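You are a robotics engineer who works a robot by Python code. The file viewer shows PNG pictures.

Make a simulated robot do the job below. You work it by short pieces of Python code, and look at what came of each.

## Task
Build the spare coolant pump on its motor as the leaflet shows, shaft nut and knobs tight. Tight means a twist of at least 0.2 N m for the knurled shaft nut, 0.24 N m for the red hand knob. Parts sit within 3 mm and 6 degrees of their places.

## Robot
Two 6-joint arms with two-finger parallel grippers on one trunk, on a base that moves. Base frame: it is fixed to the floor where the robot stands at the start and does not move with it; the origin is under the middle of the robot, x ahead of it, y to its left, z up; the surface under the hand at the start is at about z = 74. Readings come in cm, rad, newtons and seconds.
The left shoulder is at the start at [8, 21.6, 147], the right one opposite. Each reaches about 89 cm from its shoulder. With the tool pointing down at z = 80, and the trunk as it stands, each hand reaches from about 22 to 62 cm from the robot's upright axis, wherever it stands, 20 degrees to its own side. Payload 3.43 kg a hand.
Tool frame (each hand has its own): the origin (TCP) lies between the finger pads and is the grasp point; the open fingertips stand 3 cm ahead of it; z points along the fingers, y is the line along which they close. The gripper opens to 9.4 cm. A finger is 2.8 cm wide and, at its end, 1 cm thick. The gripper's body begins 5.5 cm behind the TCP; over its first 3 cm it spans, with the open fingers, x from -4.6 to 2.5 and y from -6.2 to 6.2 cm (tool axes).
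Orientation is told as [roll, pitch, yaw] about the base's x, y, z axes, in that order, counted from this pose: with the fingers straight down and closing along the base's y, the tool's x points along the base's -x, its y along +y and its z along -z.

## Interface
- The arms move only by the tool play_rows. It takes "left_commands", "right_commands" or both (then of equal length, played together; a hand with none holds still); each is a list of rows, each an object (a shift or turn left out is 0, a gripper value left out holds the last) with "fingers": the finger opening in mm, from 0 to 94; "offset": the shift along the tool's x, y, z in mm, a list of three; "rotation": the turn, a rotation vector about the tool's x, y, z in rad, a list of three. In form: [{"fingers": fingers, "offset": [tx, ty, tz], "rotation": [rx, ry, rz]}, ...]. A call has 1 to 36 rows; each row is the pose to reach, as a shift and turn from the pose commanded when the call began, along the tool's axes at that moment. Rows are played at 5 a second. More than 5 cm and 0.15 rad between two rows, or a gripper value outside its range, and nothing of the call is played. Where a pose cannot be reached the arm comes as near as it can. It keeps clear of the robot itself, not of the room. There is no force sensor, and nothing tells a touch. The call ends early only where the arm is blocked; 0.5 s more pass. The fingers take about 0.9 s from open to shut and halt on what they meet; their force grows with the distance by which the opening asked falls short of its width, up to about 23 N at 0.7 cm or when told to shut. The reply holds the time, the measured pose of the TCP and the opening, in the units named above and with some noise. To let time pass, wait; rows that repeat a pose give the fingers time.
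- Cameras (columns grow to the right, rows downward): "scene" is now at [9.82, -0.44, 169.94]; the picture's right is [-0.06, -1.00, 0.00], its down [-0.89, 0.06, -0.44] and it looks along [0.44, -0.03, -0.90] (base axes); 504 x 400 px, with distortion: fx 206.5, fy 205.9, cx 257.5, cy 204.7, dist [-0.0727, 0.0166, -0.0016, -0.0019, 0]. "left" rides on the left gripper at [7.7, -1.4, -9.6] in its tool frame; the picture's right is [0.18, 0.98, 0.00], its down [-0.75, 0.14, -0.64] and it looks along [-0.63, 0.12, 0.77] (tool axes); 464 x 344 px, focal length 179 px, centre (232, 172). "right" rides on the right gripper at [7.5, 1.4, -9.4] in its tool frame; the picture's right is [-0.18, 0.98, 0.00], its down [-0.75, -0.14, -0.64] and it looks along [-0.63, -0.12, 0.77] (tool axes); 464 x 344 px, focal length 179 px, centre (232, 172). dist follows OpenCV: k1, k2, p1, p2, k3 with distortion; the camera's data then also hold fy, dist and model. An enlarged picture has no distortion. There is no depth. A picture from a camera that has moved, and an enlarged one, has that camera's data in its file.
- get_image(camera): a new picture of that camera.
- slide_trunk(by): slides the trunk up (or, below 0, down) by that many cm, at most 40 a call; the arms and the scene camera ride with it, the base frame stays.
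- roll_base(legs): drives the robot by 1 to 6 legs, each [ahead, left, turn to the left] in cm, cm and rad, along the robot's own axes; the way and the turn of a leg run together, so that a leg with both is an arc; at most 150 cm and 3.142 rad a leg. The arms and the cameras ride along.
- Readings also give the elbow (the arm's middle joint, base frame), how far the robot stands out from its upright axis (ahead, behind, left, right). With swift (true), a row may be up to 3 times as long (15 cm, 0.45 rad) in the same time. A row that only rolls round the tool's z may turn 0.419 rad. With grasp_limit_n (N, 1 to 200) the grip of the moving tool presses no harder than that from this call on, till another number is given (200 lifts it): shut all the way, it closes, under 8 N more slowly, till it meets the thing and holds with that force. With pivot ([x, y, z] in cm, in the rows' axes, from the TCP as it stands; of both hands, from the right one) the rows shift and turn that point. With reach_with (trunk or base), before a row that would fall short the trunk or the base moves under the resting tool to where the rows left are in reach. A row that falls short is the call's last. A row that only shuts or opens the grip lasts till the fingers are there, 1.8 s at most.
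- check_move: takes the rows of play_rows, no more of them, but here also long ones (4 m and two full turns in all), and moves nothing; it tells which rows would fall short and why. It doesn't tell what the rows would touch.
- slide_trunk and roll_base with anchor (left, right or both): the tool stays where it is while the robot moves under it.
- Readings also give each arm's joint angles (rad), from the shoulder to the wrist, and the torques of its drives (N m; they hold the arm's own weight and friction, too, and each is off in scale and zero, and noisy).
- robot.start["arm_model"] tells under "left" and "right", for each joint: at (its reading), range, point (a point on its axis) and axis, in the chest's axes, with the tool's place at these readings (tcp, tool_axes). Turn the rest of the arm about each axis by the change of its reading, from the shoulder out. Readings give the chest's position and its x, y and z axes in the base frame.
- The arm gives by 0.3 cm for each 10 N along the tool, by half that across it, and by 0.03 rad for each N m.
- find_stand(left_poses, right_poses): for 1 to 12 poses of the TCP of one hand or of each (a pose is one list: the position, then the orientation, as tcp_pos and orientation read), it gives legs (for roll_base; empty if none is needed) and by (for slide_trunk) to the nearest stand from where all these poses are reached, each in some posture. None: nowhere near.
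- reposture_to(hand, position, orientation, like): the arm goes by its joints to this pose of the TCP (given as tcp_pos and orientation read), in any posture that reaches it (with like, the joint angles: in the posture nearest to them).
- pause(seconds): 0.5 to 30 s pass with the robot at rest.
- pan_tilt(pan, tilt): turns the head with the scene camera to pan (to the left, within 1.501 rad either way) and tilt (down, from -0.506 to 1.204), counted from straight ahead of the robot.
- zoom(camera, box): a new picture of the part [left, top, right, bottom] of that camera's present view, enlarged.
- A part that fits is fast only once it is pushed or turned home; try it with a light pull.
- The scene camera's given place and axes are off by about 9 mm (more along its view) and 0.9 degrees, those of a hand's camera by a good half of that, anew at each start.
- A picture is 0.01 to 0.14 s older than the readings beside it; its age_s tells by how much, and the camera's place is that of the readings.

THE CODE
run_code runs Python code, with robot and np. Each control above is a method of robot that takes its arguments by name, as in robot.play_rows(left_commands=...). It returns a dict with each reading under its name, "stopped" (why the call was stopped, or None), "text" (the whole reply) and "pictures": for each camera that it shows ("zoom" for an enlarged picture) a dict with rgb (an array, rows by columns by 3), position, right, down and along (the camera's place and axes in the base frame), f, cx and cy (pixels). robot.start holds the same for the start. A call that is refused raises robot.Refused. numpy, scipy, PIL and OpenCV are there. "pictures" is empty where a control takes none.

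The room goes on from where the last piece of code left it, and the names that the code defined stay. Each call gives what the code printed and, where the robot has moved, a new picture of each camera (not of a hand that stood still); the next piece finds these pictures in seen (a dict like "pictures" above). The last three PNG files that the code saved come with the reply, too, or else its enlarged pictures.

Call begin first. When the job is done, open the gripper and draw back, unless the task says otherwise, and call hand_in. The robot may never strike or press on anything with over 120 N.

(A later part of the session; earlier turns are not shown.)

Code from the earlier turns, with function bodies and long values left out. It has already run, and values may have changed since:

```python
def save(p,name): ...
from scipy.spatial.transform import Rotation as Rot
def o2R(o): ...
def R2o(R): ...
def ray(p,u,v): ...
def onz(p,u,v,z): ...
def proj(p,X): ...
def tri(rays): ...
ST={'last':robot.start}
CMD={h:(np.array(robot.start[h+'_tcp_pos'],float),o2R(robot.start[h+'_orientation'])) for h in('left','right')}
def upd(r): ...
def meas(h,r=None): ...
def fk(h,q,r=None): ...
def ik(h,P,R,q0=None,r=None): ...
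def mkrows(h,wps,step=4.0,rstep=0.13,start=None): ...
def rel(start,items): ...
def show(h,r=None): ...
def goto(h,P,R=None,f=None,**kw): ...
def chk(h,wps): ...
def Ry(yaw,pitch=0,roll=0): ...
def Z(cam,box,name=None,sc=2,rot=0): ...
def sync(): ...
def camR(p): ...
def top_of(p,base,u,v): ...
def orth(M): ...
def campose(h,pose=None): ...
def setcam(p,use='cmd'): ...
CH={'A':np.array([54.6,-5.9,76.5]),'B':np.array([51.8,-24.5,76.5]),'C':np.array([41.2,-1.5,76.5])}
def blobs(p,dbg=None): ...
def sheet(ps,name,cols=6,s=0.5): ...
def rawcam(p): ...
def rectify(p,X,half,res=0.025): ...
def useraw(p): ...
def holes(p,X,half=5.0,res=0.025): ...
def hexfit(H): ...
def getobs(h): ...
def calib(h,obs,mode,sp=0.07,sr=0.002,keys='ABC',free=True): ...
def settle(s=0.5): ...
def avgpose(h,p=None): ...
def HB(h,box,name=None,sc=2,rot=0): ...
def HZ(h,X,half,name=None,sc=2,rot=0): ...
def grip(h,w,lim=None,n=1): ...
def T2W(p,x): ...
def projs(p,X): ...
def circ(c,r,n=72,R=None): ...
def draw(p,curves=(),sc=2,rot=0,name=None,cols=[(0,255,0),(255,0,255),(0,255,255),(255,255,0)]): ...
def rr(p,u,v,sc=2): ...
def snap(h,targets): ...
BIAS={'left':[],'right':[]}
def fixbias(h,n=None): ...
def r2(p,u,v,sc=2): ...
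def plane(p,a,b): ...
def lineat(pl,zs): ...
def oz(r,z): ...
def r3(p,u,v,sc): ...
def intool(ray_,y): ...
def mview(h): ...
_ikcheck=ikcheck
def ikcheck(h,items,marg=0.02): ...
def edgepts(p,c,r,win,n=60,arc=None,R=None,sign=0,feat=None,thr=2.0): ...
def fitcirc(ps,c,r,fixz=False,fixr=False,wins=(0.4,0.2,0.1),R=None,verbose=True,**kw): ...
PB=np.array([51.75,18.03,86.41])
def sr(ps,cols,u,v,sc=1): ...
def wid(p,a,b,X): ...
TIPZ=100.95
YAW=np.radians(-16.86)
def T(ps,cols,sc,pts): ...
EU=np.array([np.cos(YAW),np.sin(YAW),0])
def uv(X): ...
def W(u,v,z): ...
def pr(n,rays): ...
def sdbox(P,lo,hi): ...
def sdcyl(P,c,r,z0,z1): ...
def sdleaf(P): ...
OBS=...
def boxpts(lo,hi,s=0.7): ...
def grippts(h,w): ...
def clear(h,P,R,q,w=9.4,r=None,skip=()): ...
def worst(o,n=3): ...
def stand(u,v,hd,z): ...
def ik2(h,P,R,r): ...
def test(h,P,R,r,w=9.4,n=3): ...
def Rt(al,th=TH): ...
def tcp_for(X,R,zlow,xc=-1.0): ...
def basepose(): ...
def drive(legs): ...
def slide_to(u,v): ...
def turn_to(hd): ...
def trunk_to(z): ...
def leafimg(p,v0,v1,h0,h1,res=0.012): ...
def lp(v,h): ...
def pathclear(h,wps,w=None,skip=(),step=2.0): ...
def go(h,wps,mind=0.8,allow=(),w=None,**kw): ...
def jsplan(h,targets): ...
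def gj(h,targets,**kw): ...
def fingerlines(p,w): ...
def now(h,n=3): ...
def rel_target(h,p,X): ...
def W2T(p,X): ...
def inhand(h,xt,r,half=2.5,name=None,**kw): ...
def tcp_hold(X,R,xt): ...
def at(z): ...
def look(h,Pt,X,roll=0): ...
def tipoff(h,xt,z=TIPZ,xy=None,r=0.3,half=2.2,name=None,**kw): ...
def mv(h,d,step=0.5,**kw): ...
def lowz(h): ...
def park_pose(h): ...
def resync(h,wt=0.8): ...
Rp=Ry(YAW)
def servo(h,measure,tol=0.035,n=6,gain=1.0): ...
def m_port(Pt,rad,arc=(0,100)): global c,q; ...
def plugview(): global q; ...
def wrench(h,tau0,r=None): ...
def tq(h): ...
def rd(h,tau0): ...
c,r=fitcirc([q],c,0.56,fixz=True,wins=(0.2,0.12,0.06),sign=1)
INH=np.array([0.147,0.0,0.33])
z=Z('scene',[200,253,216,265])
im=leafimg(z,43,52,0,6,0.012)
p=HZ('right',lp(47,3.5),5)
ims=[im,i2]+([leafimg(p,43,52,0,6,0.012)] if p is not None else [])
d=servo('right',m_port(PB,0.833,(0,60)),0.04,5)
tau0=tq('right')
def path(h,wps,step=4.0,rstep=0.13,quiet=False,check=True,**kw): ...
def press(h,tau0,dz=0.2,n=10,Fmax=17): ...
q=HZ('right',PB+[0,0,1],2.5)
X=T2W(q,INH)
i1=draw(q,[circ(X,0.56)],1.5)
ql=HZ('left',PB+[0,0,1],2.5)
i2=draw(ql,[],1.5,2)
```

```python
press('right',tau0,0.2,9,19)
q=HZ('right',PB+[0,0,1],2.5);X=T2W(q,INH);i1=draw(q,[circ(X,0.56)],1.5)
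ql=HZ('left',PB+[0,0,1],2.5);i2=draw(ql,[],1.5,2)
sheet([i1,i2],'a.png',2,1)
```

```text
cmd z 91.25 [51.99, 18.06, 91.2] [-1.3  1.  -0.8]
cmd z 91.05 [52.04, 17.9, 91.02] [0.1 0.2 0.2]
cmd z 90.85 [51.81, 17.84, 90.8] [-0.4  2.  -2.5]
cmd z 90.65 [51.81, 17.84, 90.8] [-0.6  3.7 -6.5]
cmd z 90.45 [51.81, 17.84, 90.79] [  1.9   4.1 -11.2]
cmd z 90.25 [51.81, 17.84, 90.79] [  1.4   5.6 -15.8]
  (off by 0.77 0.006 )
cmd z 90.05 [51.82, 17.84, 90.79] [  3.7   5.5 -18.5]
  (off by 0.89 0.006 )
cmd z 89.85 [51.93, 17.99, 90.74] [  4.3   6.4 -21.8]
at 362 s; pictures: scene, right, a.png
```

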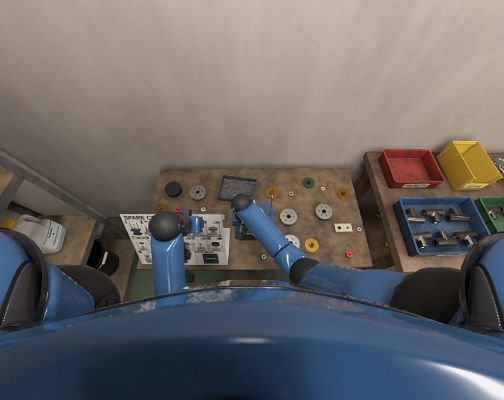

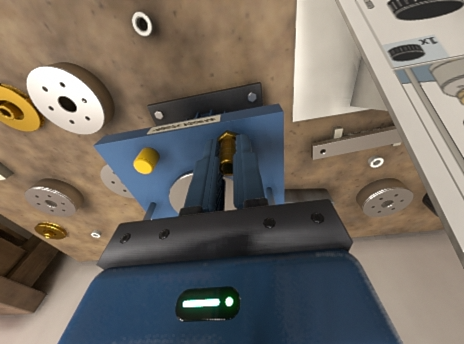

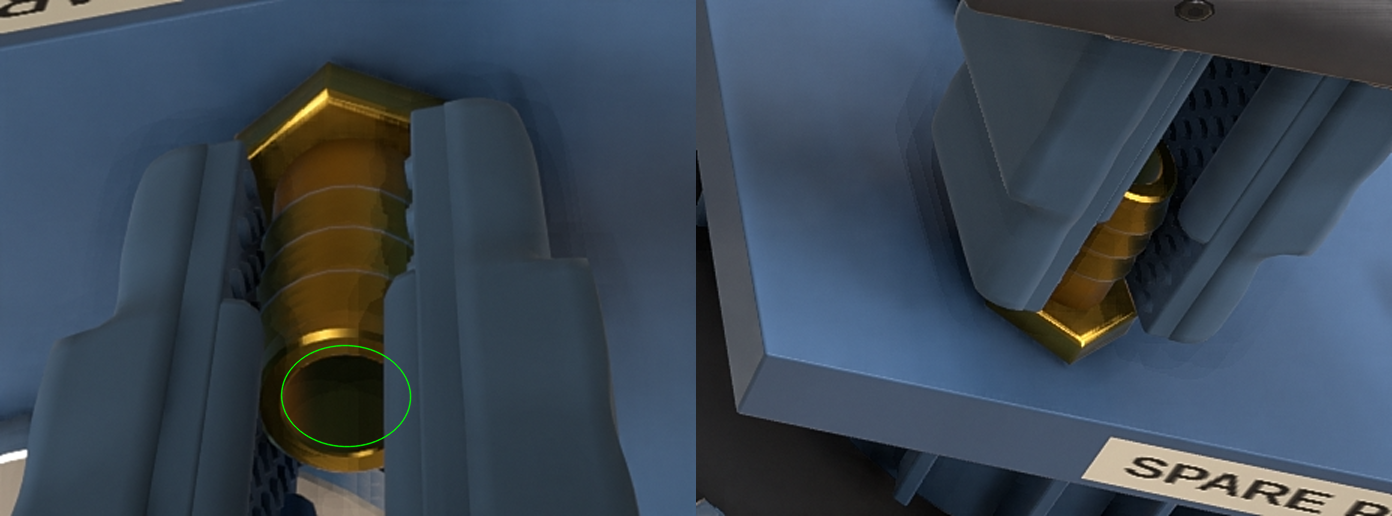

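```python
mv('right',[0,0,0.9],0.2);rd('right',tau0)
for i in range(4):
    mv('right',[0,0,0.15],0.1);rd('right',tau0)
ql=HZ('left',PB+[0,0,1],2.5);draw(ql,[],1.5,2,'a.png');
```

```text
cmd z 90.75 [51.93, 17.98, 90.74] [-2.6  1.2 -0.9]
cmd z 90.9 [51.93, 17.98, 90.74] [-3.5  0.7  4. ]
cmd z 91.05 [51.82, 17.99, 90.97] [-1.6  0.8 -0.2]
cmd z 91.2 [51.88, 17.89, 91.04] [-0.4  0.   0.9]
cmd z 91.35 [51.99, 18.07, 91.29] [ 0.   0.  -0.1]
at 368 s; pictures: scene, right, a.png
```

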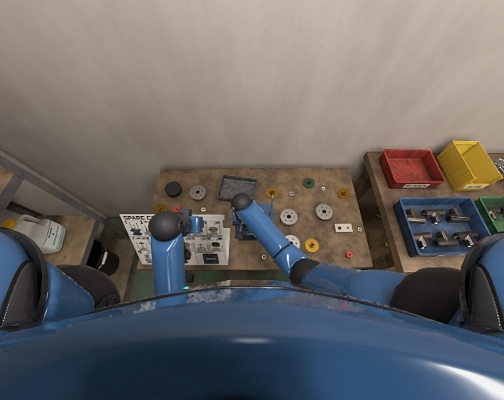

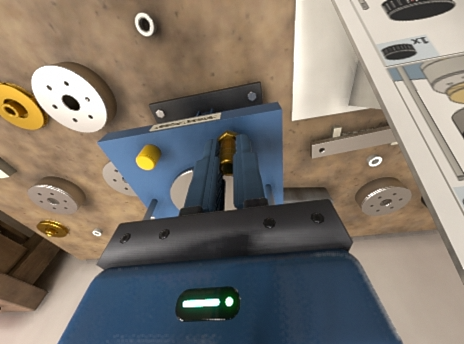

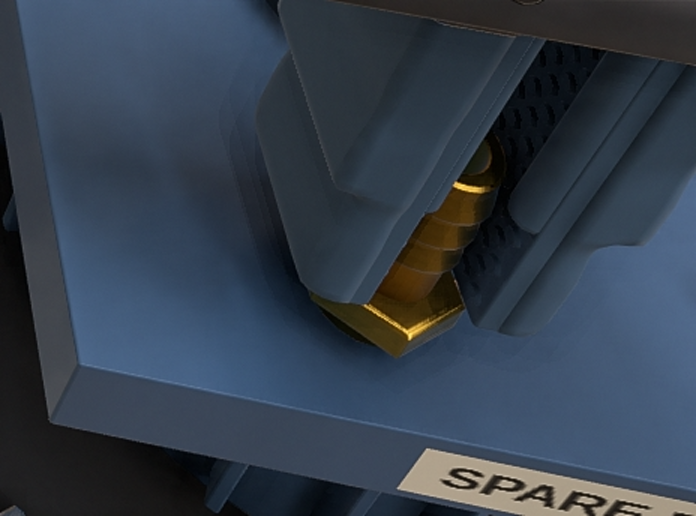

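```python
mv('right',[0,0,-0.5],0.15);rd('right',tau0)
press('right',tau0,0.25,4,12)
mv('right',[0,0,0.45],0.15);rd('right',tau0)
grip('right',34);mv('right',[0,0,6],1.0)
OBS['nipple']=lambda P:np.minimum(sdcyl(P,uv(PB),0.92,86,90.45),sdcyl(P,uv(PB),1.35,86,87))
q=HZ('right',PB+[0,0,2],3);c,r=fitcirc([q],PB+[0,0,3.95],0.56,fixz=True,wins=(0.3,0.12,0.06),sign=1);i1=draw(q,[circ(c,r)],1.5)
ql=HZ('left',PB+[0,0,2],3);i2=draw(ql,[],1.5,2)
sheet([i1,i2],'a.png',2,1)
```

```text
cmd z 90.85 [51.92, 17.88, 90.92] [-1.5  0.5 -0.8]
cmd z 90.6 [51.86, 17.94, 90.68] [-1.2  1.8 -4.2]
cmd z 90.35 [51.86, 17.94, 90.68] [  1.5   1.7 -10.5]
cmd z 90.1 [51.86, 17.94, 90.68] [  1.4   4.1 -17.4]
cmd z 90.55 [51.86, 17.94, 90.68] [-1.1  1.7 -5.3]
right width 3.37 None
c [51.863 17.953 90.36 ] r 0.555 n 60 mad 0.004 inl 1.0
at 378 s; pictures: scene, right, a.png
```

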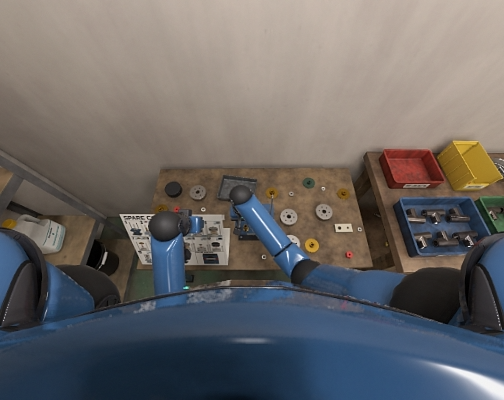

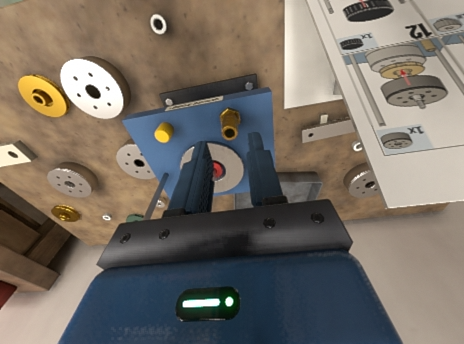

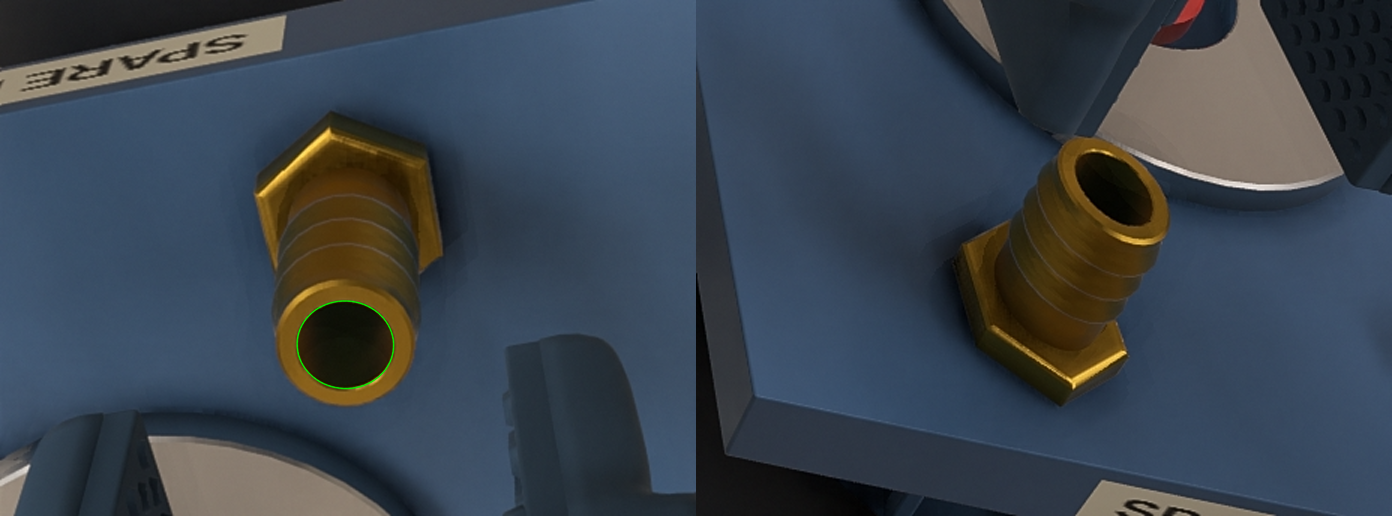

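```python
S1=np.array([39.3,13.0,74.9]);I1=np.array([37.4,-11.5,76.1])
gj('right',[(W(39,26,99),Rp),(W(33,17,88),Ry(YAW+0.9,0.0))],mind=1.5);settle()
V1=[HZ('right',S1,3)]
gj('right',[(W(33,14,86),Ry(YAW+1.57,-0.3))],mind=1.5);settle();V1.append(HZ('right',S1,3))
gj('right',[(W(33,6,86),Ry(YAW-0.7,-0.1))],mind=1.5);settle();V2=[HZ('right',I1,4.5)]
gj('right',[(W(38,8,83),Ry(YAW-1.57,-0.4))],mind=1.5);settle();V2.append(HZ('right',I1,4.5))
sheet(V1+V2,'a.png',2,1.5)
```

```text
clear [('rodL:hand', 2.74), ('shaft:hand', 3.19), ('nipple:finger', 3.33)]
right t 381.0 pos [36.59, 6.62, 88.16] ori [0.006, 0.002, 0.609] w 3.37 q [-0.456, -0.251, 0.0, 1.759, 0.002, -1.513, -0.471] tq [-0.07, 3.96, -0.82, 6.39, -0.13, 0.02, -0.14] stop None
clear [('plate:finger', 5.43), ('parts:finger', 5.52), ('plate:hand', 6.92)]
right t 383.8 pos [35.55, 3.99, 85.89] ori [0.008, -0.296, 1.275] w 3.37 q [-0.108, -0.3, 0.0, 1.702, 0.3, -1.389, -1.536] tq [-0.48, 2.98, -0.85, 6.66, 0.22, 0.23, -0.08] stop None
clear [('parts:finger', 5.03), ('plate:finger', 6.08), ('plate:hand', 7.51)]
right t 389.1 pos [33.28, -3.8, 86.2] ori [-0.003, -0.102, -0.991] w 3.37 q [-0.084, -0.351, 0.0, 1.766, -0.075, -1.346, 0.771] tq [-0.55, 2.92, -0.88, 6.12, -0.16, 0.27, -0.18] stop None
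clear [('plate:hand', 1.99), ('parts:finger', 2.47), ('plug:hand', 3.13)]
right t 392.3 pos [38.7, -3.34, 83.14] ori [-0.003, -0.403, -1.859] w 3.37 q [-0.361, -0.089, 0.0, 1.395, -0.382, -1.454, 1.979] tq [-0.37, 6.34, -0.87, 6.18, -0.53, 0.04, -0.1] stop None
at 393 s; pictures: scene, right, a.png
```

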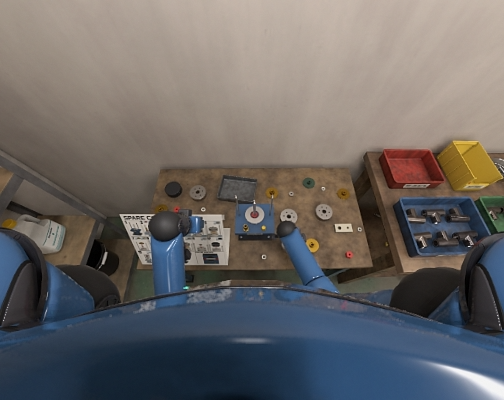

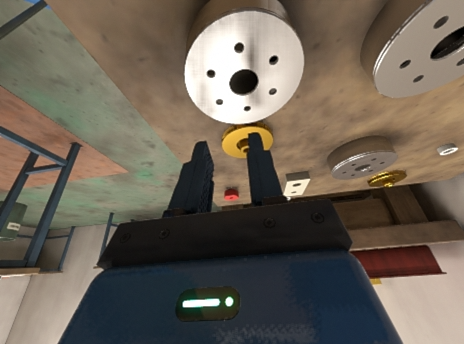

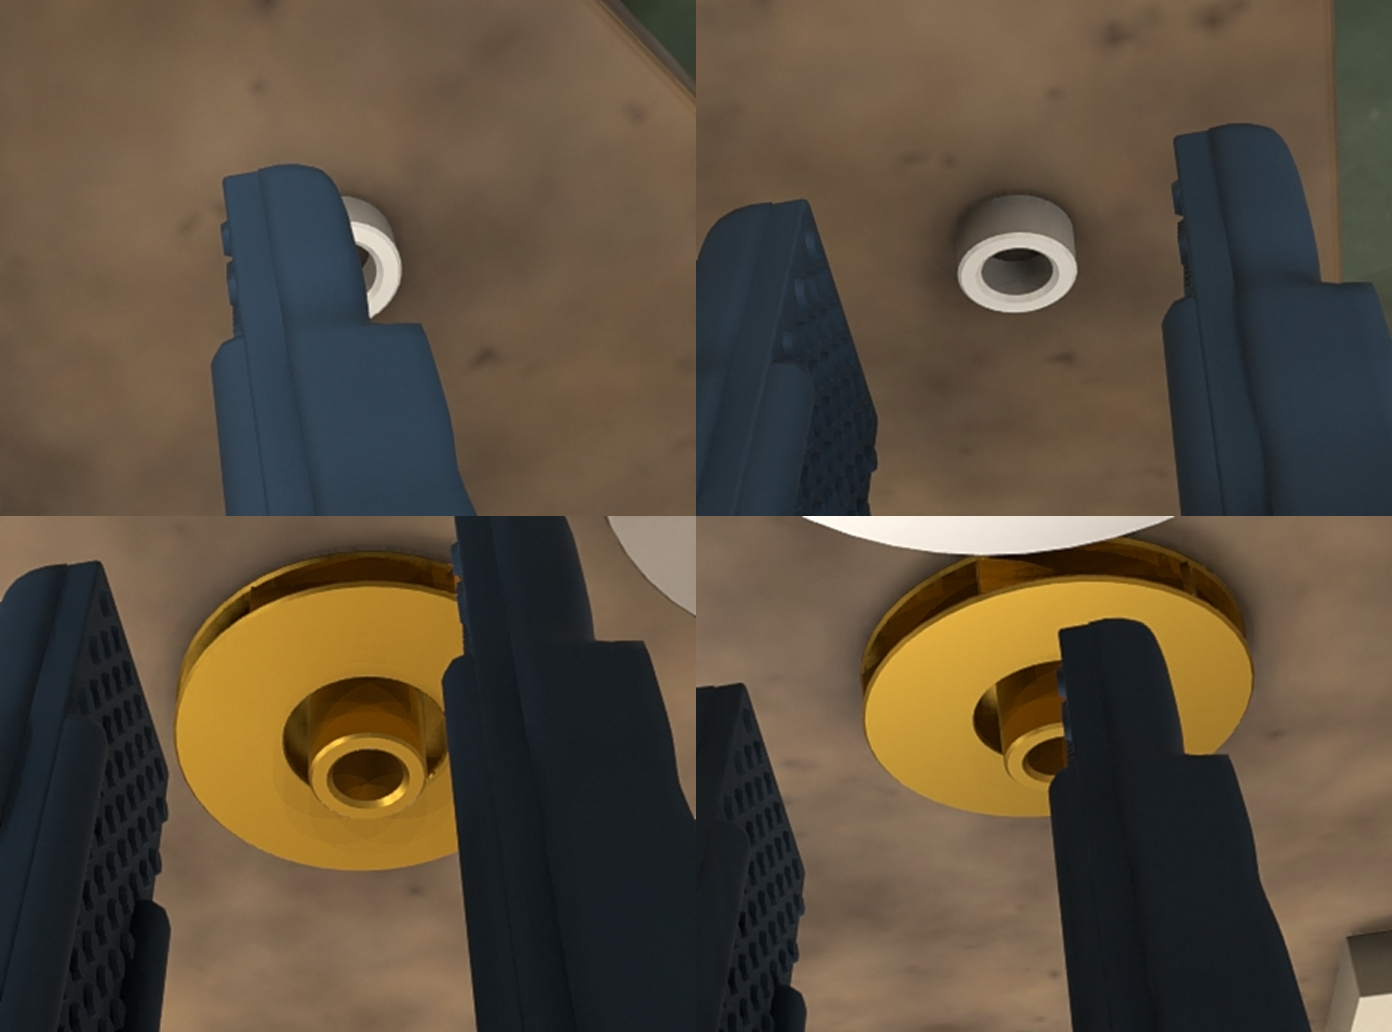

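```python
grip('right',94);settle();V2=[HZ('right',I1,4.5)]
Rg=Rt(0.6)
gj('right',[(W(38,4,90),Ry(YAW-1.57,0)),(W(37,0,90),Ry(YAW+1.0,0)),(tcp_for(I1,Rg,80),Rg)],mind=1.5);settle();V2.append(HZ('right',I1,4.5))
Rg=Rt(1.3)
gj('right',[(W(34,10,90),Rt(1.0)),(tcp_for(S1,Rg,89),Rg)],mind=1.5);settle();V1=[V1[1],HZ('right',S1,2.5)]
sheet(V1+V2,'a.png',2,1.5)
```

```text
right width 9.4 None
clear [('parts:finger', 2.42), ('plate:hand', 3.97), ('plug:hand', 4.8)]
right t 406.9 pos [36.67, -11.7, 83.31] ori [-0.003, 0.516, -2.844] w 9.4 q [0.515, -0.243, 0.0, 1.508, 0.529, -1.093, 1.803] tq [0.15, 3.79, -0.78, 6.06, 0.59, 0.36, -0.13] stop None
clear [('plate:finger', 2.48), ('parts:finger', 3.42), ('plug:finger', 3.75)]
right t 410.0 pos [38.99, 12.44, 92.25] ori [-0.005, 0.523, -2.143] w 9.4 q [-0.353, -0.351, 0.0, 1.88, 0.449, -1.25, 2.094] tq [0.08, 2.4, -0.74, 6.67, 0.55, 0.35, -0.17] stop None
at 410 s; pictures: scene, right, a.png
```

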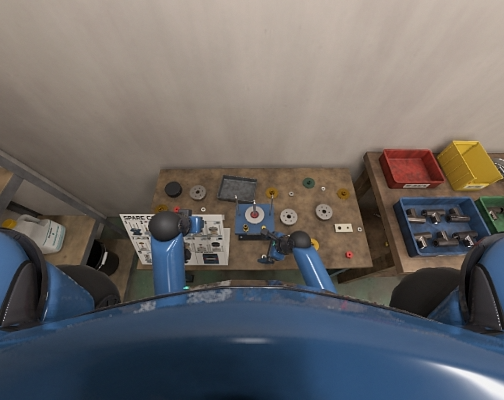

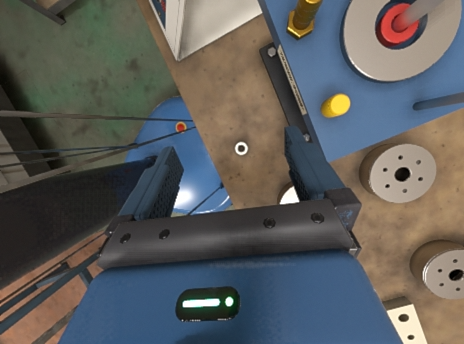

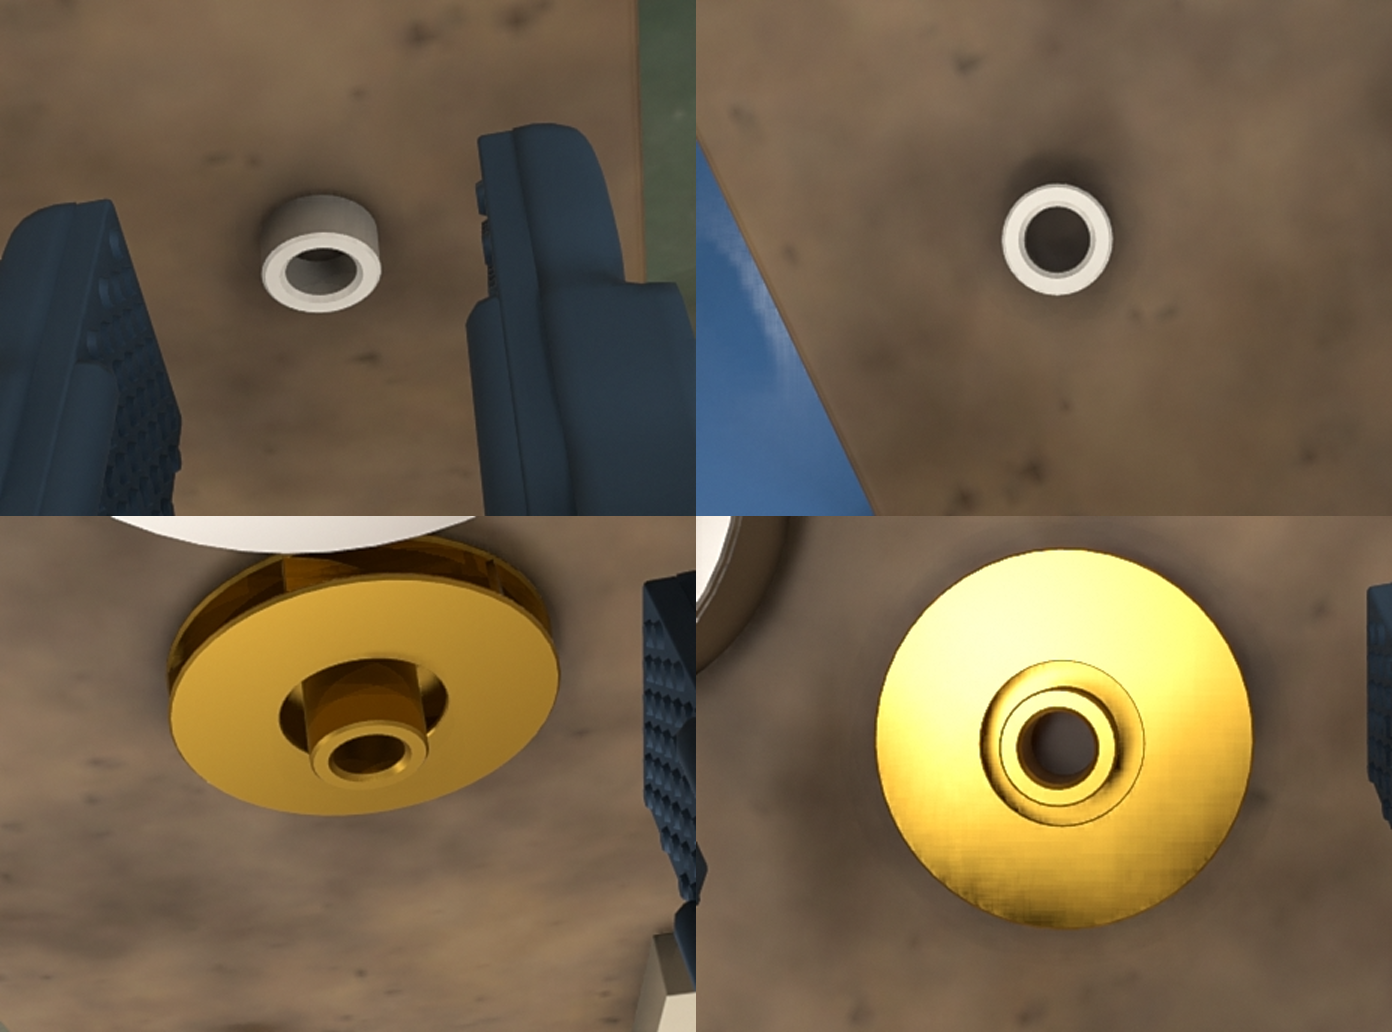

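```python
A=V1+V2
S1=T(A,2,1.5,[(321,272),(1057,239)])[0];print(S1)
cs,rs=fitcirc(V1,S1,1.05,wins=(0.15,0.08),sign=-1,arc=(70,180))
cb,_=fitcirc(V1[:1],cs-[0,0,.9],rs,fixr=True,fixz=True,wins=(0.2,0.08),sign=-1,arc=(0,60))
Hh=T(A,2,1.5,[(368,755),(1058,747)])[0];print(Hh)
ci,ri=fitcirc(V2,[Hh[0],Hh[1],75.0],3.45,wins=(0.4,0.15,0.08),feat=[1,0,-1],sign=-1,arc=(70,180))
ch_,rh=fitcirc(V2,Hh,0.65,wins=(0.1,0.06),sign=1,arc=(0,90))
sheet([draw(p,[circ(cs,rs),circ([cs[0],cs[1],74.0],rs),circ(cs,0.645)],1.5) for p in V1]+[draw(p,[circ(ci,ri),circ([ci[0],ci[1],74.0],ri),circ(Hh,1.05),circ(Hh,0.645)],1.5) for p in V2],'a.png',2,1)
```

```text
[39.692 13.066 75.004]
c [39.696 13.068 75.023] r 1.06 n 74 mad 0.01 inl 1.0
c [39.725 13.1   74.123] r 1.06 n 18 mad 0.004 inl 0.94
[ 37.767 -11.638  75.853]
c [ 37.758 -11.63   74.914] r 3.452 n 74 mad 0.008 inl 0.96
c [ 37.762 -11.626  75.951] r 0.741 n 60 mad 0.006 inl 1.0
at 410 s; pictures: a.png
```

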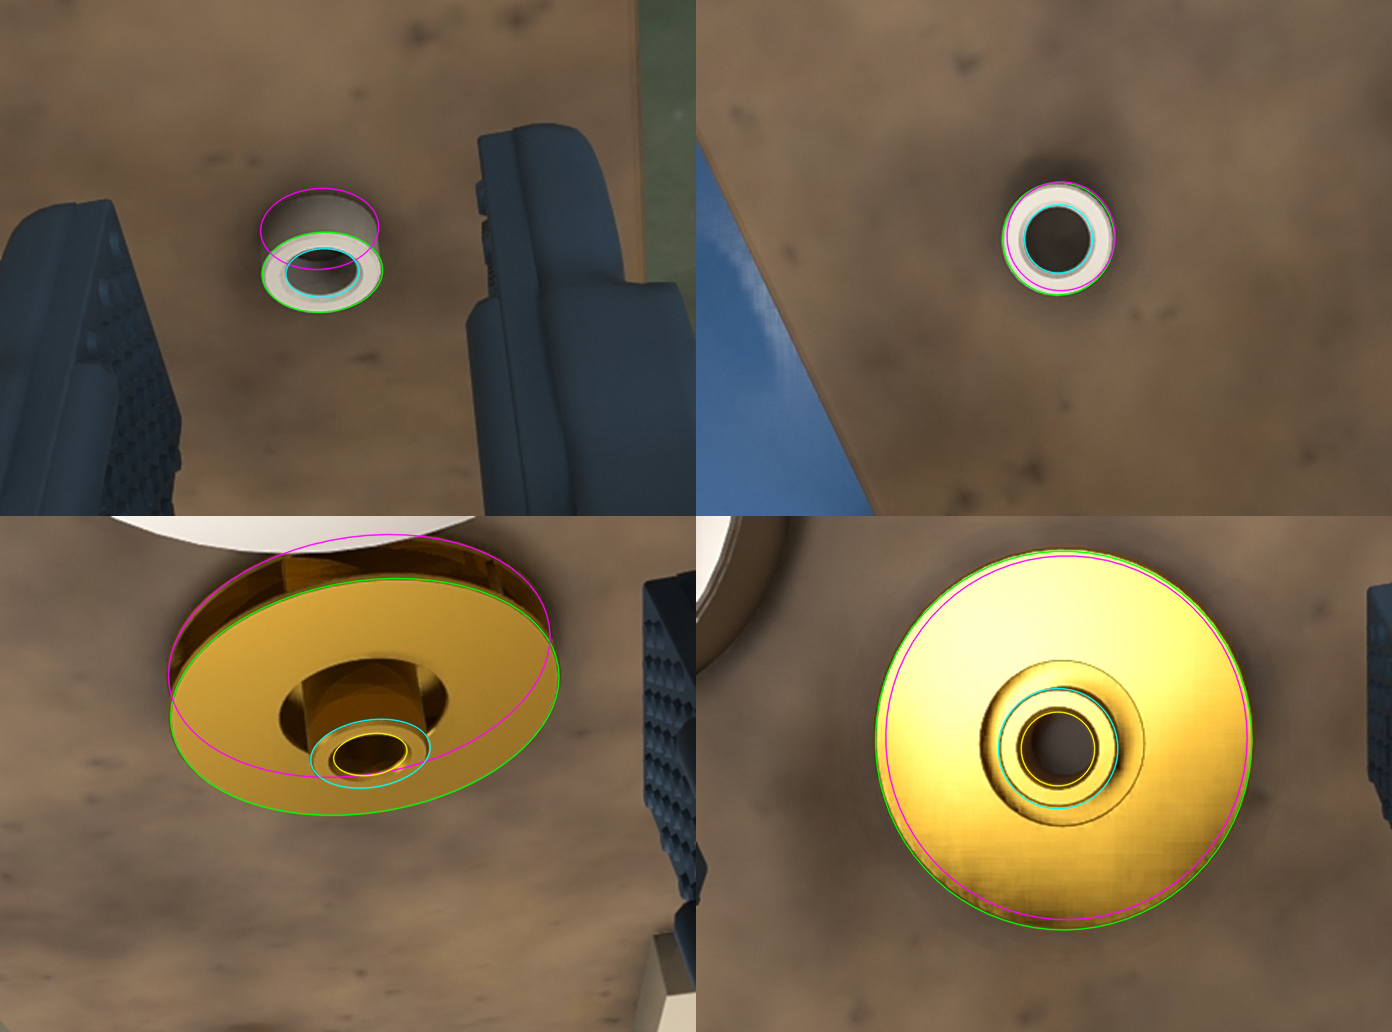

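```python
S1=np.array([39.70,13.07,74.97]);I1=np.array([37.76,-11.63,75.95])
OBS.pop('parts',None)
TAB={'chA':(CH['A'],4.5,77.0),'chB':(CH['B'],4.5,77.0),'chC':(CH['C'],4.5,77.0),'holder':(np.array([40.9,-31,75]),5.2,75.9),'I1':(I1,3.5,76)}
def addobs(n,X,r,z): OBS[n]=(lambda P,X=uv(X),r=r,z=z:sdcyl(P,X,r,74,z))
for n,(X,r,z) in TAB.items(): addobs(n,X,r,z)
KIND={'sleeve':dict(r=1.05,kw=dict(sign=-1),open=34,lim=15),'imp':dict(r=0.74,kw=dict(sign=1),open=34,lim=23)}
def fitpart(h,X,kind,wins=(0.25,0.12,0.06),half=2.5,**k2):
    K=KIND[kind];q=HZ(h,X,half);kw=dict(K['kw']);kw.update(k2)
    c,r=fitcirc([q],X,K['r'],fixz=True,wins=wins,**kw)
    if abs(r-K['r'])>0.06: 
        draw(q,[circ(c,r)],2,0,'fail.png');raise RuntimeError('bad fit')
    return c,q
def pick(h,X,kind,R,zlow,xc=-0.9,allow=('table:finger',),hover=1.6):
    K=KIND[kind];ims=[]
    c,q=fitpart(h,X,kind,wins=(0.3,0.15,0.06))
    go(h,[(tcp_for(rel_target(h,q,c),R,X[2]+hover,xc),R)],step=1.2,allow=allow);settle()
    c,q=fitpart(h,c,kind);ims.append(draw(q,[circ(c,K['r'])],1.2))
    Xc=rel_target(h,q,c);dz=CMD[h][0][2]-q['avg'][0][2]
    go(h,[(tcp_for(Xc,R,zlow+dz,xc),R)],step=0.5,allow=allow);settle()
    c,q=fitpart(h,c,kind);x=W2T(q,c);print('before close',x.round(2),'low',round(lowz(h),2));ims.append(draw(q,[circ(c,K['r'])],1.2))
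    if abs(x[1])>0.3: raise RuntimeError('off centre')
    grip(h,0,lim=K['lim']);settle()
    q=HZ(h,c,2.5);ims.append(q['rgb'])
    x[1]=0
    mv(h,[0,0,3],0.6)
    c,q=fitpart(h,CMD[h][0]+CMD[h][1]@x,kind) if False else (None,HZ(h,CMD[h][0]+CMD[h][1]@x,2.5))
    c,r=fitcirc([q],T2W(q,x),K['r'],fixz=True,wins=(0.15,0.08,0.05),**K['kw']);x2=W2T(q,c);print('in hand',x2.round(3),'shift',(x2-x).round(3));ims.append(draw(q,[circ(c,r)],1.2))
    sheet(ims,'a.png',2,1)
    return x2
grip('right',34)
go('right',[(tcp_for(S1,Rg,81),Rg)],step=2);settle()
INH=pick('right',S1,'sleeve',Rg,74.15)
```

```text
right width 3.43 None
clear [('plate:hand', 3.44), ('plate:finger', 3.54), ('plug:hand', 5.08)]
right t 413.1 pos [39.14, 12.44, 84.15] ori [-0.005, 0.521, -2.143] w 3.43 q [-0.347, -0.284, 0.0, 1.567, 0.501, -1.033, 1.965] tq [-0.66, 3.85, -0.93, 6.31, 0.39, 0.43, -0.1] stop None
c [39.716 13.122 74.97 ] r 1.048 n 60 mad 0.001 inl 1.0
clear [('plate:hand', 1.72), ('table:finger', 2.57), ('plate:finger', 3.42)]
right t 414.6 pos [39.41, 12.51, 79.73] ori [-0.005, 0.523, -2.143] w 3.43 q [-0.354, -0.222, 0.0, 1.367, 0.55, -0.908, 1.885] tq [-0.04, 4.36, -0.98, 5.71, 0.51, 0.41, -0.18] stop None
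c [39.773 13.072 74.97 ] r 1.042 n 60 mad 0.001 inl 1.0
clear [('table:finger', 0.24), ('plate:hand', 1.69), ('plate:finger', 3.38)]
right t 416.4 pos [39.36, 12.47, 77.44] ori [-0.005, 0.523, -2.143] w 3.43 q [-0.354, -0.183, 0.0, 1.243, 0.585, -0.838, 1.829] tq [-0.53, 4.49, -0.84, 5.87, 0.38, 0.29, -0.1] stop None
c [39.718 13.028 74.97 ] r 1.044 n 51 mad 0.002 inl 0.96
before close [-0.72  0.04  2.5 ] low 74.2
right width 1.98 None
c [39.784 13.088 77.974] r 1.048 n 40 mad 0.006 inl 1.0
in hand [-0.717  0.02   2.498] shift [0.003 0.02  0.002]
at 420 s; pictures: scene, right, a.png
```

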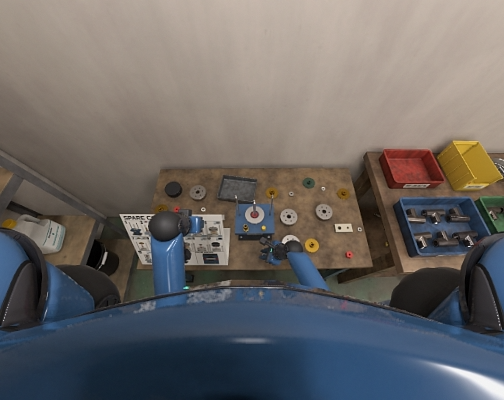

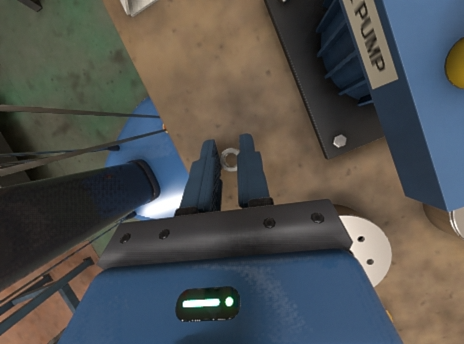

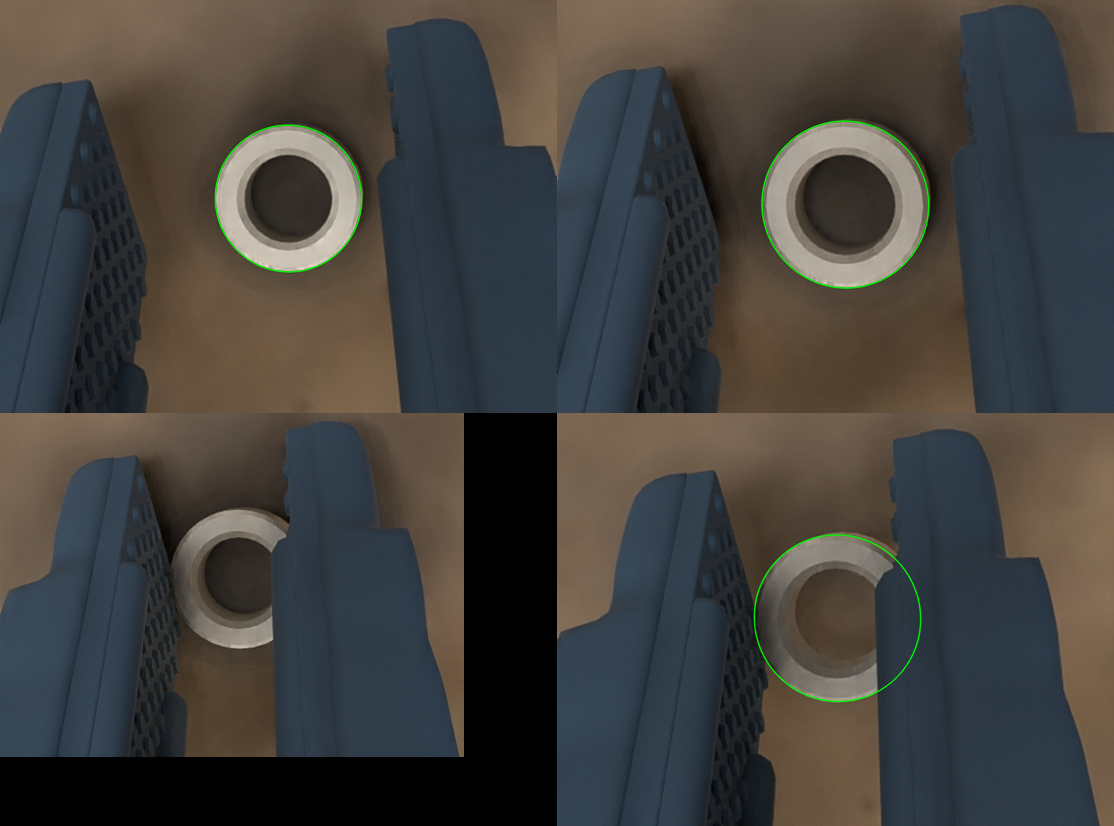

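```python
Rp=Rt(0)
for zt in(104,96,88.25): test('right',tcp_hold(at(zt),Rp,INH),Rp,ST['last'],2.0,4)
def to_shaft(h,INH,ztop,via=()):
    P=tcp_hold(at(ztop),Rp,INH)
    go(h,list(via)+[(P-6*EU+[0,0,1.0],Rp),(P,Rp)],step=2.5,rstep=0.1,mind=1.0);settle()
to_shaft('right',INH,103.2,via=[(CMD['right'][0]+[0,0,16],None),(W(38,24,103),Rt(0.5))])
q=HZ('right',at(102),2.2);draw(q,[circ(at(TIPZ),0.3),circ(T2W(q,INH),1.05)],2,0,'a.png');print(np.array(BIAS['right'][-4:]).round(3))
```

```text
[ 50.63  28.24 106.52] [-0.645  0.104  0.     1.885 -0.296 -1.552 -2.579] 0.0 [('shaft:finger', 2.31), ('rodL:finger', 4.14), ('rodR:finger', 4.17), ('rodL:hand', 6.69)]
   [50.63 28.24 98.52] [-0.645  0.065  0.     1.678 -0.306 -1.316 -2.506] 0.0 [('shaft:finger', 0.36), ('rodL:hand', 1.47), ('rodR:hand', 1.49), ('shaft:hand', 3.52)]
   [50.63 28.24 90.77] [-0.645  0.08   0.     1.416 -0.337 -1.082 -2.422] 0.0 [('flange:finger', 0.25), ('shaft:finger', 0.36), ('shaft:hand', 0.65), ('plate:finger', 1.05)]
clear [('shaft:finger', 1.55), ('plate:hand', 2.45), ('rodL:finger', 4.02)]
Traceback (most recent call last):
  File "code83", line 7, in <module>
    to_shaft('right',INH,103.2,via=[(CMD['right'][0]+[0,0,16],None),(W(38,24,103),Rt(0.5))])
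    ~~~~~~~~^^^^^^^^^^^^^^^^^^^^^^^^^^^^^^^^^^^^^^^^^^^^^^^^^^^^^^^^^^^^^^^^^^^^^^^^^^^^^^^^
  File "code83", line 6, in to_shaft
    go(h,list(via)+[(P-6*EU+[0,0,1.0],Rp),(P,Rp)],step=2.5,rstep=0.1,mind=1.0);settle()
    ~~^^^^^^^^^^^^^^^^^^^^^^^^^^^^^^^^^^^^^^^^^^^^^^^^^^^^^^^^^^^^^^^^^^^^^^^^
  File "code41", line 15, in go
    return path(h,wps,**kw)
  File "code75", line 6, in path
    if not ok: raise RuntimeError('unreachable %s'%(info,))
               ^^^^^^^^^^^^^^^^^^^^^^^^^^^^^^^^^^^^^^^^^^^^
RuntimeError: unreachable (14, array([ 43.3,  11.9, 103. ]), array([-0.456, -0.336,  0.   ,  2.195,  0.102, -1.332,  3.002]), 3.49)
at 420 s; pictures: none, as the robot has not moved
```

```python
go('right',[(CMD['right'][0]+[0,0,14],None),(W(33,12,100),Rt(1.1))],step=3,mind=1.5)
gj('right',[(W(38,18,105),Rt(0.0))],mind=2)
to_shaft('right',INH,103.2)
q=HZ('right',at(102),2.2);draw(q,[circ(at(TIPZ),0.3),circ(T2W(q,INH),1.05)],2,0,'a.png');print(np.array(BIAS['right'][-4:]).round(3))
```

```text
clear [('plate:hand', 2.45), ('plate:finger', 4.06), ('plug:hand', 4.6)]
right t 422.9 pos [35.09, 2.05, 100.11] ori [0.001, 0.523, -2.333] w 1.98 q [0.145, -0.464, 0.0, 2.201, 0.497, -1.569, 1.911] tq [-0.49, 1.34, -0.78, 6.49, 0.5, 0.43, -0.11] stop None
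clear [('rodR:finger', 10.16), ('rodR:hand', 12.15), ('plate:finger', 13.04)]
Traceback (most recent call last):
  File "code84", line 3, in <module>
    gj('right',[(W(38,18,105),Rt(0.0))],mind=2)
    ~~^^^^^^^^^^^^^^^^^^^^^^^^^^^^^^^^^^^^^^^^^
  File "code43", line 19, in gj
    wps,q=jsplan(h,targets);kw.setdefault('step',4.6);kw.setdefault('rstep',0.145);return go(h,wps,**kw)
                                                                                          ~~^^^^^^^^^^^^
  File "code41", line 15, in go
    return path(h,wps,**kw)
  File "code75", line 6, in path
    if not ok: raise RuntimeError('unreachable %s'%(info,))
               ^^^^^^^^^^^^^^^^^^^^^^^^^^^^^^^^^^^^^^^^^^^^
RuntimeError: unreachable right hand would fall short: row 22, 23, 24, 25, 26, 27, 28, 29, 30, 31, 32, 33, 34, 35, 36 (row 22: joint 6 at its end (1 is at the shoulder); short by 0.2 cm and 2.199 rad; another posture of the arm reaches the last pose; with reach_with the robot looks for a place from which the rows are in reach)
at 423 s; pictures: scene, right
```

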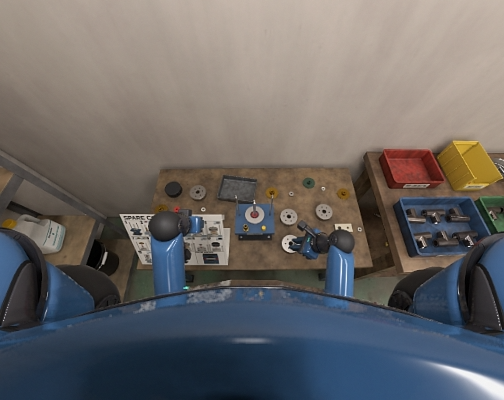

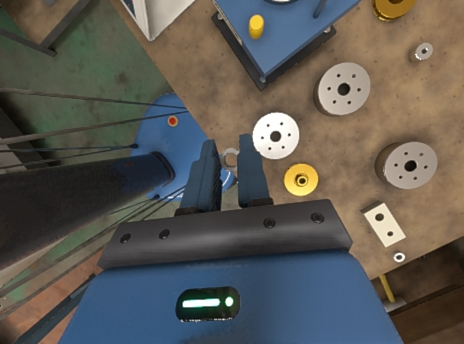

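```python
def path(h,wps,step=4.0,rstep=0.13,quiet=False,check=True,**kw):
    items=mkrows(h,wps,step,rstep)
    if check:
        ok,info=_ikcheck(h,items)
        if not ok: raise RuntimeError('unreachable %s'%(info,))
    while items:
        n=0
        while n<min(36,len(items)) and Rot.from_matrix(CMD[h][1].T@items[n][2]).magnitude()<2.6: n+=1
        ch,items=items[:n],items[n:];rows=rel(CMD[h],ch)
        if check:
            t=robot.check_move(**{h+'_commands':rows})['text']
            if 'every row is in reach' not in t: raise RuntimeError(t)
        r=upd(robot.play_rows(**{h+'_commands':rows},**kw))
        CMD[h]=(ch[-1][1],ch[-1][2])
        p,R=meas(h)
        e=np.linalg.norm(p-CMD[h][0]);er=np.linalg.norm(Rot.from_matrix(R.T@CMD[h][1]).as_rotvec())
        BIAS[h].append(np.r_[p-CMD[h][0],Rot.from_matrix(R@CMD[h][1].T).as_rotvec()])
        bad=r['stopped'] or 'out of reach' in r['text'] or 'blocked' in r['text']
        if bad:
            print(r['text'][:1100]);CMD[h]=(p,R);BIAS[h]=[];show(h);raise RuntimeError('stopped')
        if e>0.6 or er>0.05: print('  (off by',round(e,2),round(er,3),')')
    if not quiet: show(h)
    return r
gj('right',[(W(38,18,105),Rt(0.0))],mind=2)
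to_shaft('right',INH,103.2)
q=HZ('right',at(102),2.2);draw(q,[circ(at(TIPZ),0.3),circ(T2W(q,INH),1.05)],2,0,'a.png');print(np.array(BIAS['right'][-4:]).round(3))
```

```text
clear [('rodR:finger', 10.16), ('rodR:hand', 12.15), ('plate:finger', 13.04)]
right t 432.7 pos [41.69, 6.1, 105.03] ori [0.003, 0.517, 2.846] w 1.98 q [-0.6, -0.356, 0.0, 2.286, -0.276, -1.491, -2.602] tq [0.26, 3.18, -0.8, 6.77, -0.29, 0.64, -0.11] stop None
clear [('shaft:finger', 1.55), ('rodL:finger', 4.02), ('rodR:finger', 4.05)]
right t 434.9 pos [56.88, 12.3, 105.71] ori [0.001, 0.517, 2.844] w 1.98 q [-0.642, 0.103, 0.0, 1.864, -0.293, -1.536, -2.573] tq [-0.56, 11.04, -0.82, 7.13, -0.44, 0.66, -0.1] stop None
[[-0.002 -0.023  0.084 -0.006 -0.    -0.003]
 [ 0.056 -0.03  -0.101  0.002  0.003 -0.003]
 [ 0.103 -0.105  0.03  -0.001  0.007 -0.003]
 [ 0.235 -0.042 -0.012  0.001  0.007 -0.004]]
at 435 s; pictures: scene, right, a.png
```

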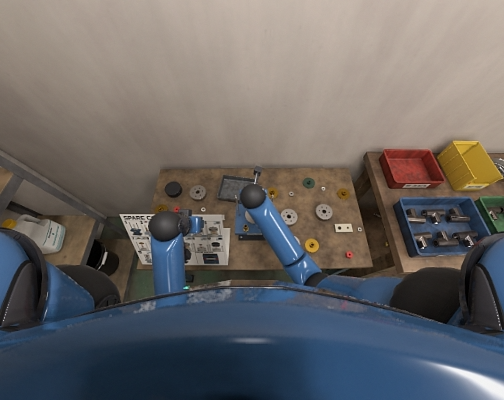

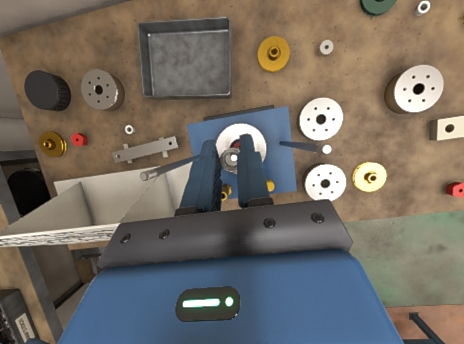

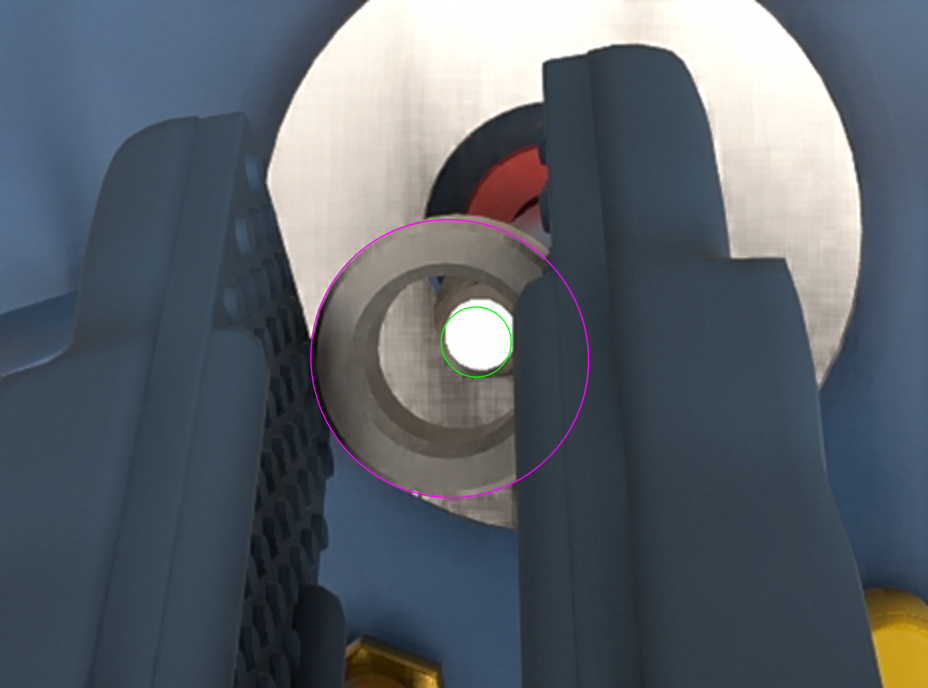

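```python
def ptop(h,INH):
    P,R=meas(h);P2,R2=CMD[h];return (P+R@INH)[2]*0.6+0.4*(P2+R2@INH)[2]
def grav(h):
    """joint torques expected with no contact, from a fitted model"""
    return None
def thread(h,INH,H,ims):
    d,q=tipoff(h,INH)
    mv(h,[d[0],d[1],100.2+H-ptop(h,INH)],0.4)
    d,q=tipoff(h,INH);ims.append(draw(q,[circ(T2W(q,INH),0.645)],1.2));tau0=tq(h)
    g=0.6
    mv(h,[g*d[0],g*d[1],-0.7],0.25);rd(h,tau0)
    for i in range(3):
        mv(h,[0,0,-0.45],0.15);rd(h,tau0)
        if wrench(h,tau0)[2]<-7: raise RuntimeError('hung')
    d,q=tipoff(h,INH);ims.append(draw(q,[circ(T2W(q,INH),0.645)],1.2))
    return tau0
ims=[]
tau0=thread('right',INH,0.97,ims)
sheet(ims,'a.png',2,1)
```

```text
c [ 57.284  12.08  100.95 ] r 0.301 n 60 mad 0.003 inl 1.0
target - part [-0.05  -0.033 -2.195]
c [ 57.269  12.061 100.95 ] r 0.302 n 60 mad 0.002 inl 1.0
target - part [ 0.115 -0.109 -0.108]
cmd z 103.01 [56.78, 12.19, 102.97] [ 0.2 -0.  -0.4]
cmd z 102.56 [56.7, 12.4, 102.59] [ 0.2 -0.  -0.2]
cmd z 102.11 [56.67, 12.32, 101.94] [-0.1 -0.1  0.1]
cmd z 101.66 [56.72, 12.22, 101.63] [ 0.1 -0.3 -0.3]
c [ 57.266  12.105 100.95 ] r 0.302 n 60 mad 0.002 inl 1.0
target - part [0.019 0.043 1.858]
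at 443 s; pictures: scene, right, a.png
```

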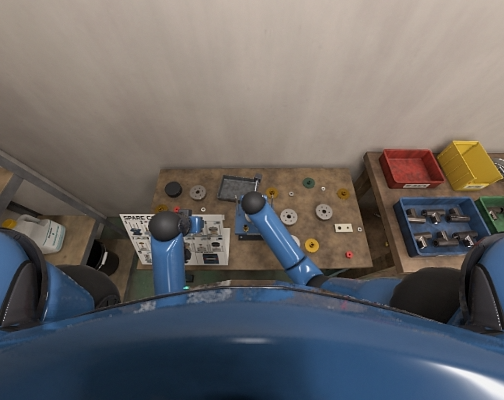

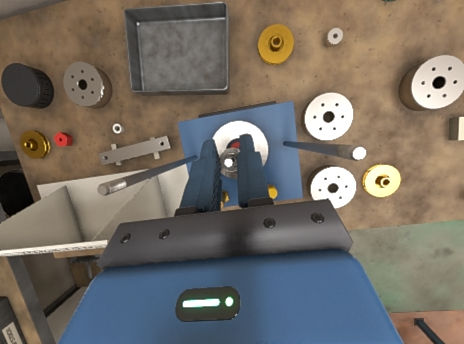

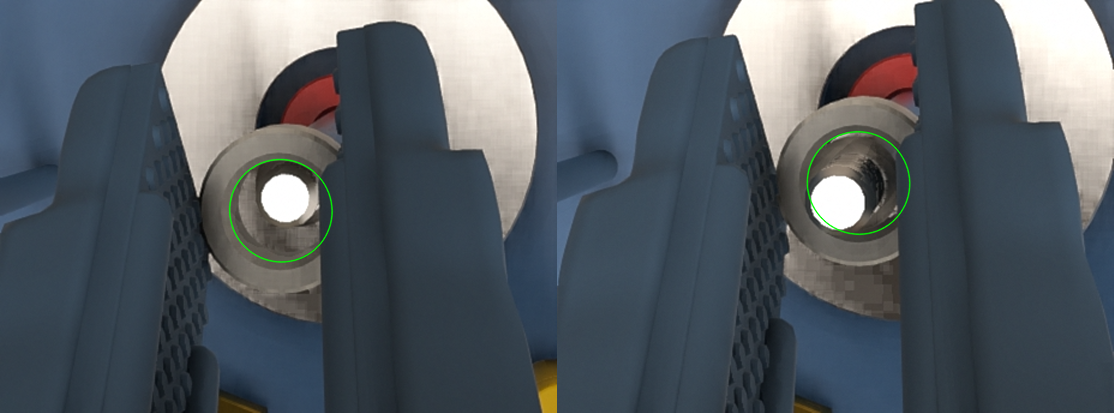

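```python
def slide(h,INH,zt,tau0,step=2.5,Fstop=7):
    while ptop(h,INH)>zt+0.45:
        dz=min(step,ptop(h,INH)-zt-0.35);mv(h,[0,0,-dz],0.5);rd(h,tau0);F=wrench(h,tau0)
        if F[2]<-Fstop: raise RuntimeError('hung')
        if np.hypot(F[0],F[1])>2.5: mv(h,[-0.018*F[0],-0.018*F[1],0]);rd(h,tau0)
    t1=tq(h)
    for i in range(6):
        mv(h,[0,0,-0.15],0.08);F=wrench(h,t1);print('  top',ptop(h,INH).round(2),'meas',(meas(h)[0]+meas(h)[1]@INH).round(2),F)
        if F[2]<-2.5: break
slide('right',INH,88.17,tau0);print(now('right'))
q=HZ('right',at(88.2),2.5);i1=draw(q,[circ(T2W(q,INH),1.05)],1.4)
ql=HZ('left',at(88),3);i2=draw(ql,[circ(at(88.17),1.05)],1.4,2);sheet([i1,i2],'a.png',2,1)
```

```text
cmd z 99.16 [56.61, 12.2, 99.15] [-1.4 -0.3  0.1]
cmd z 96.66 [56.59, 12.38, 96.56] [-0.1 -0.1 -0.1]
cmd z 94.16 [56.63, 12.29, 94.11] [-0.8 -1.   0.8]
cmd z 91.66 [56.67, 12.25, 91.54] [-0.6 -0.5  0.4]
cmd z 91.12 [56.64, 12.36, 91.04] [-0.4 -0.1 -0.2]
  top 88.41 meas [57.2  11.99 88.39] [ 0.4 -0.2 -0.3]
  top 88.28 meas [57.19 12.05 88.27] [ 1.5 -0.2 -2.6]
[('flange:finger', 0.3), ('shaft:finger', 0.31), ('shaft:hand', 0.6)]
at 454 s; pictures: scene, right, a.png
```

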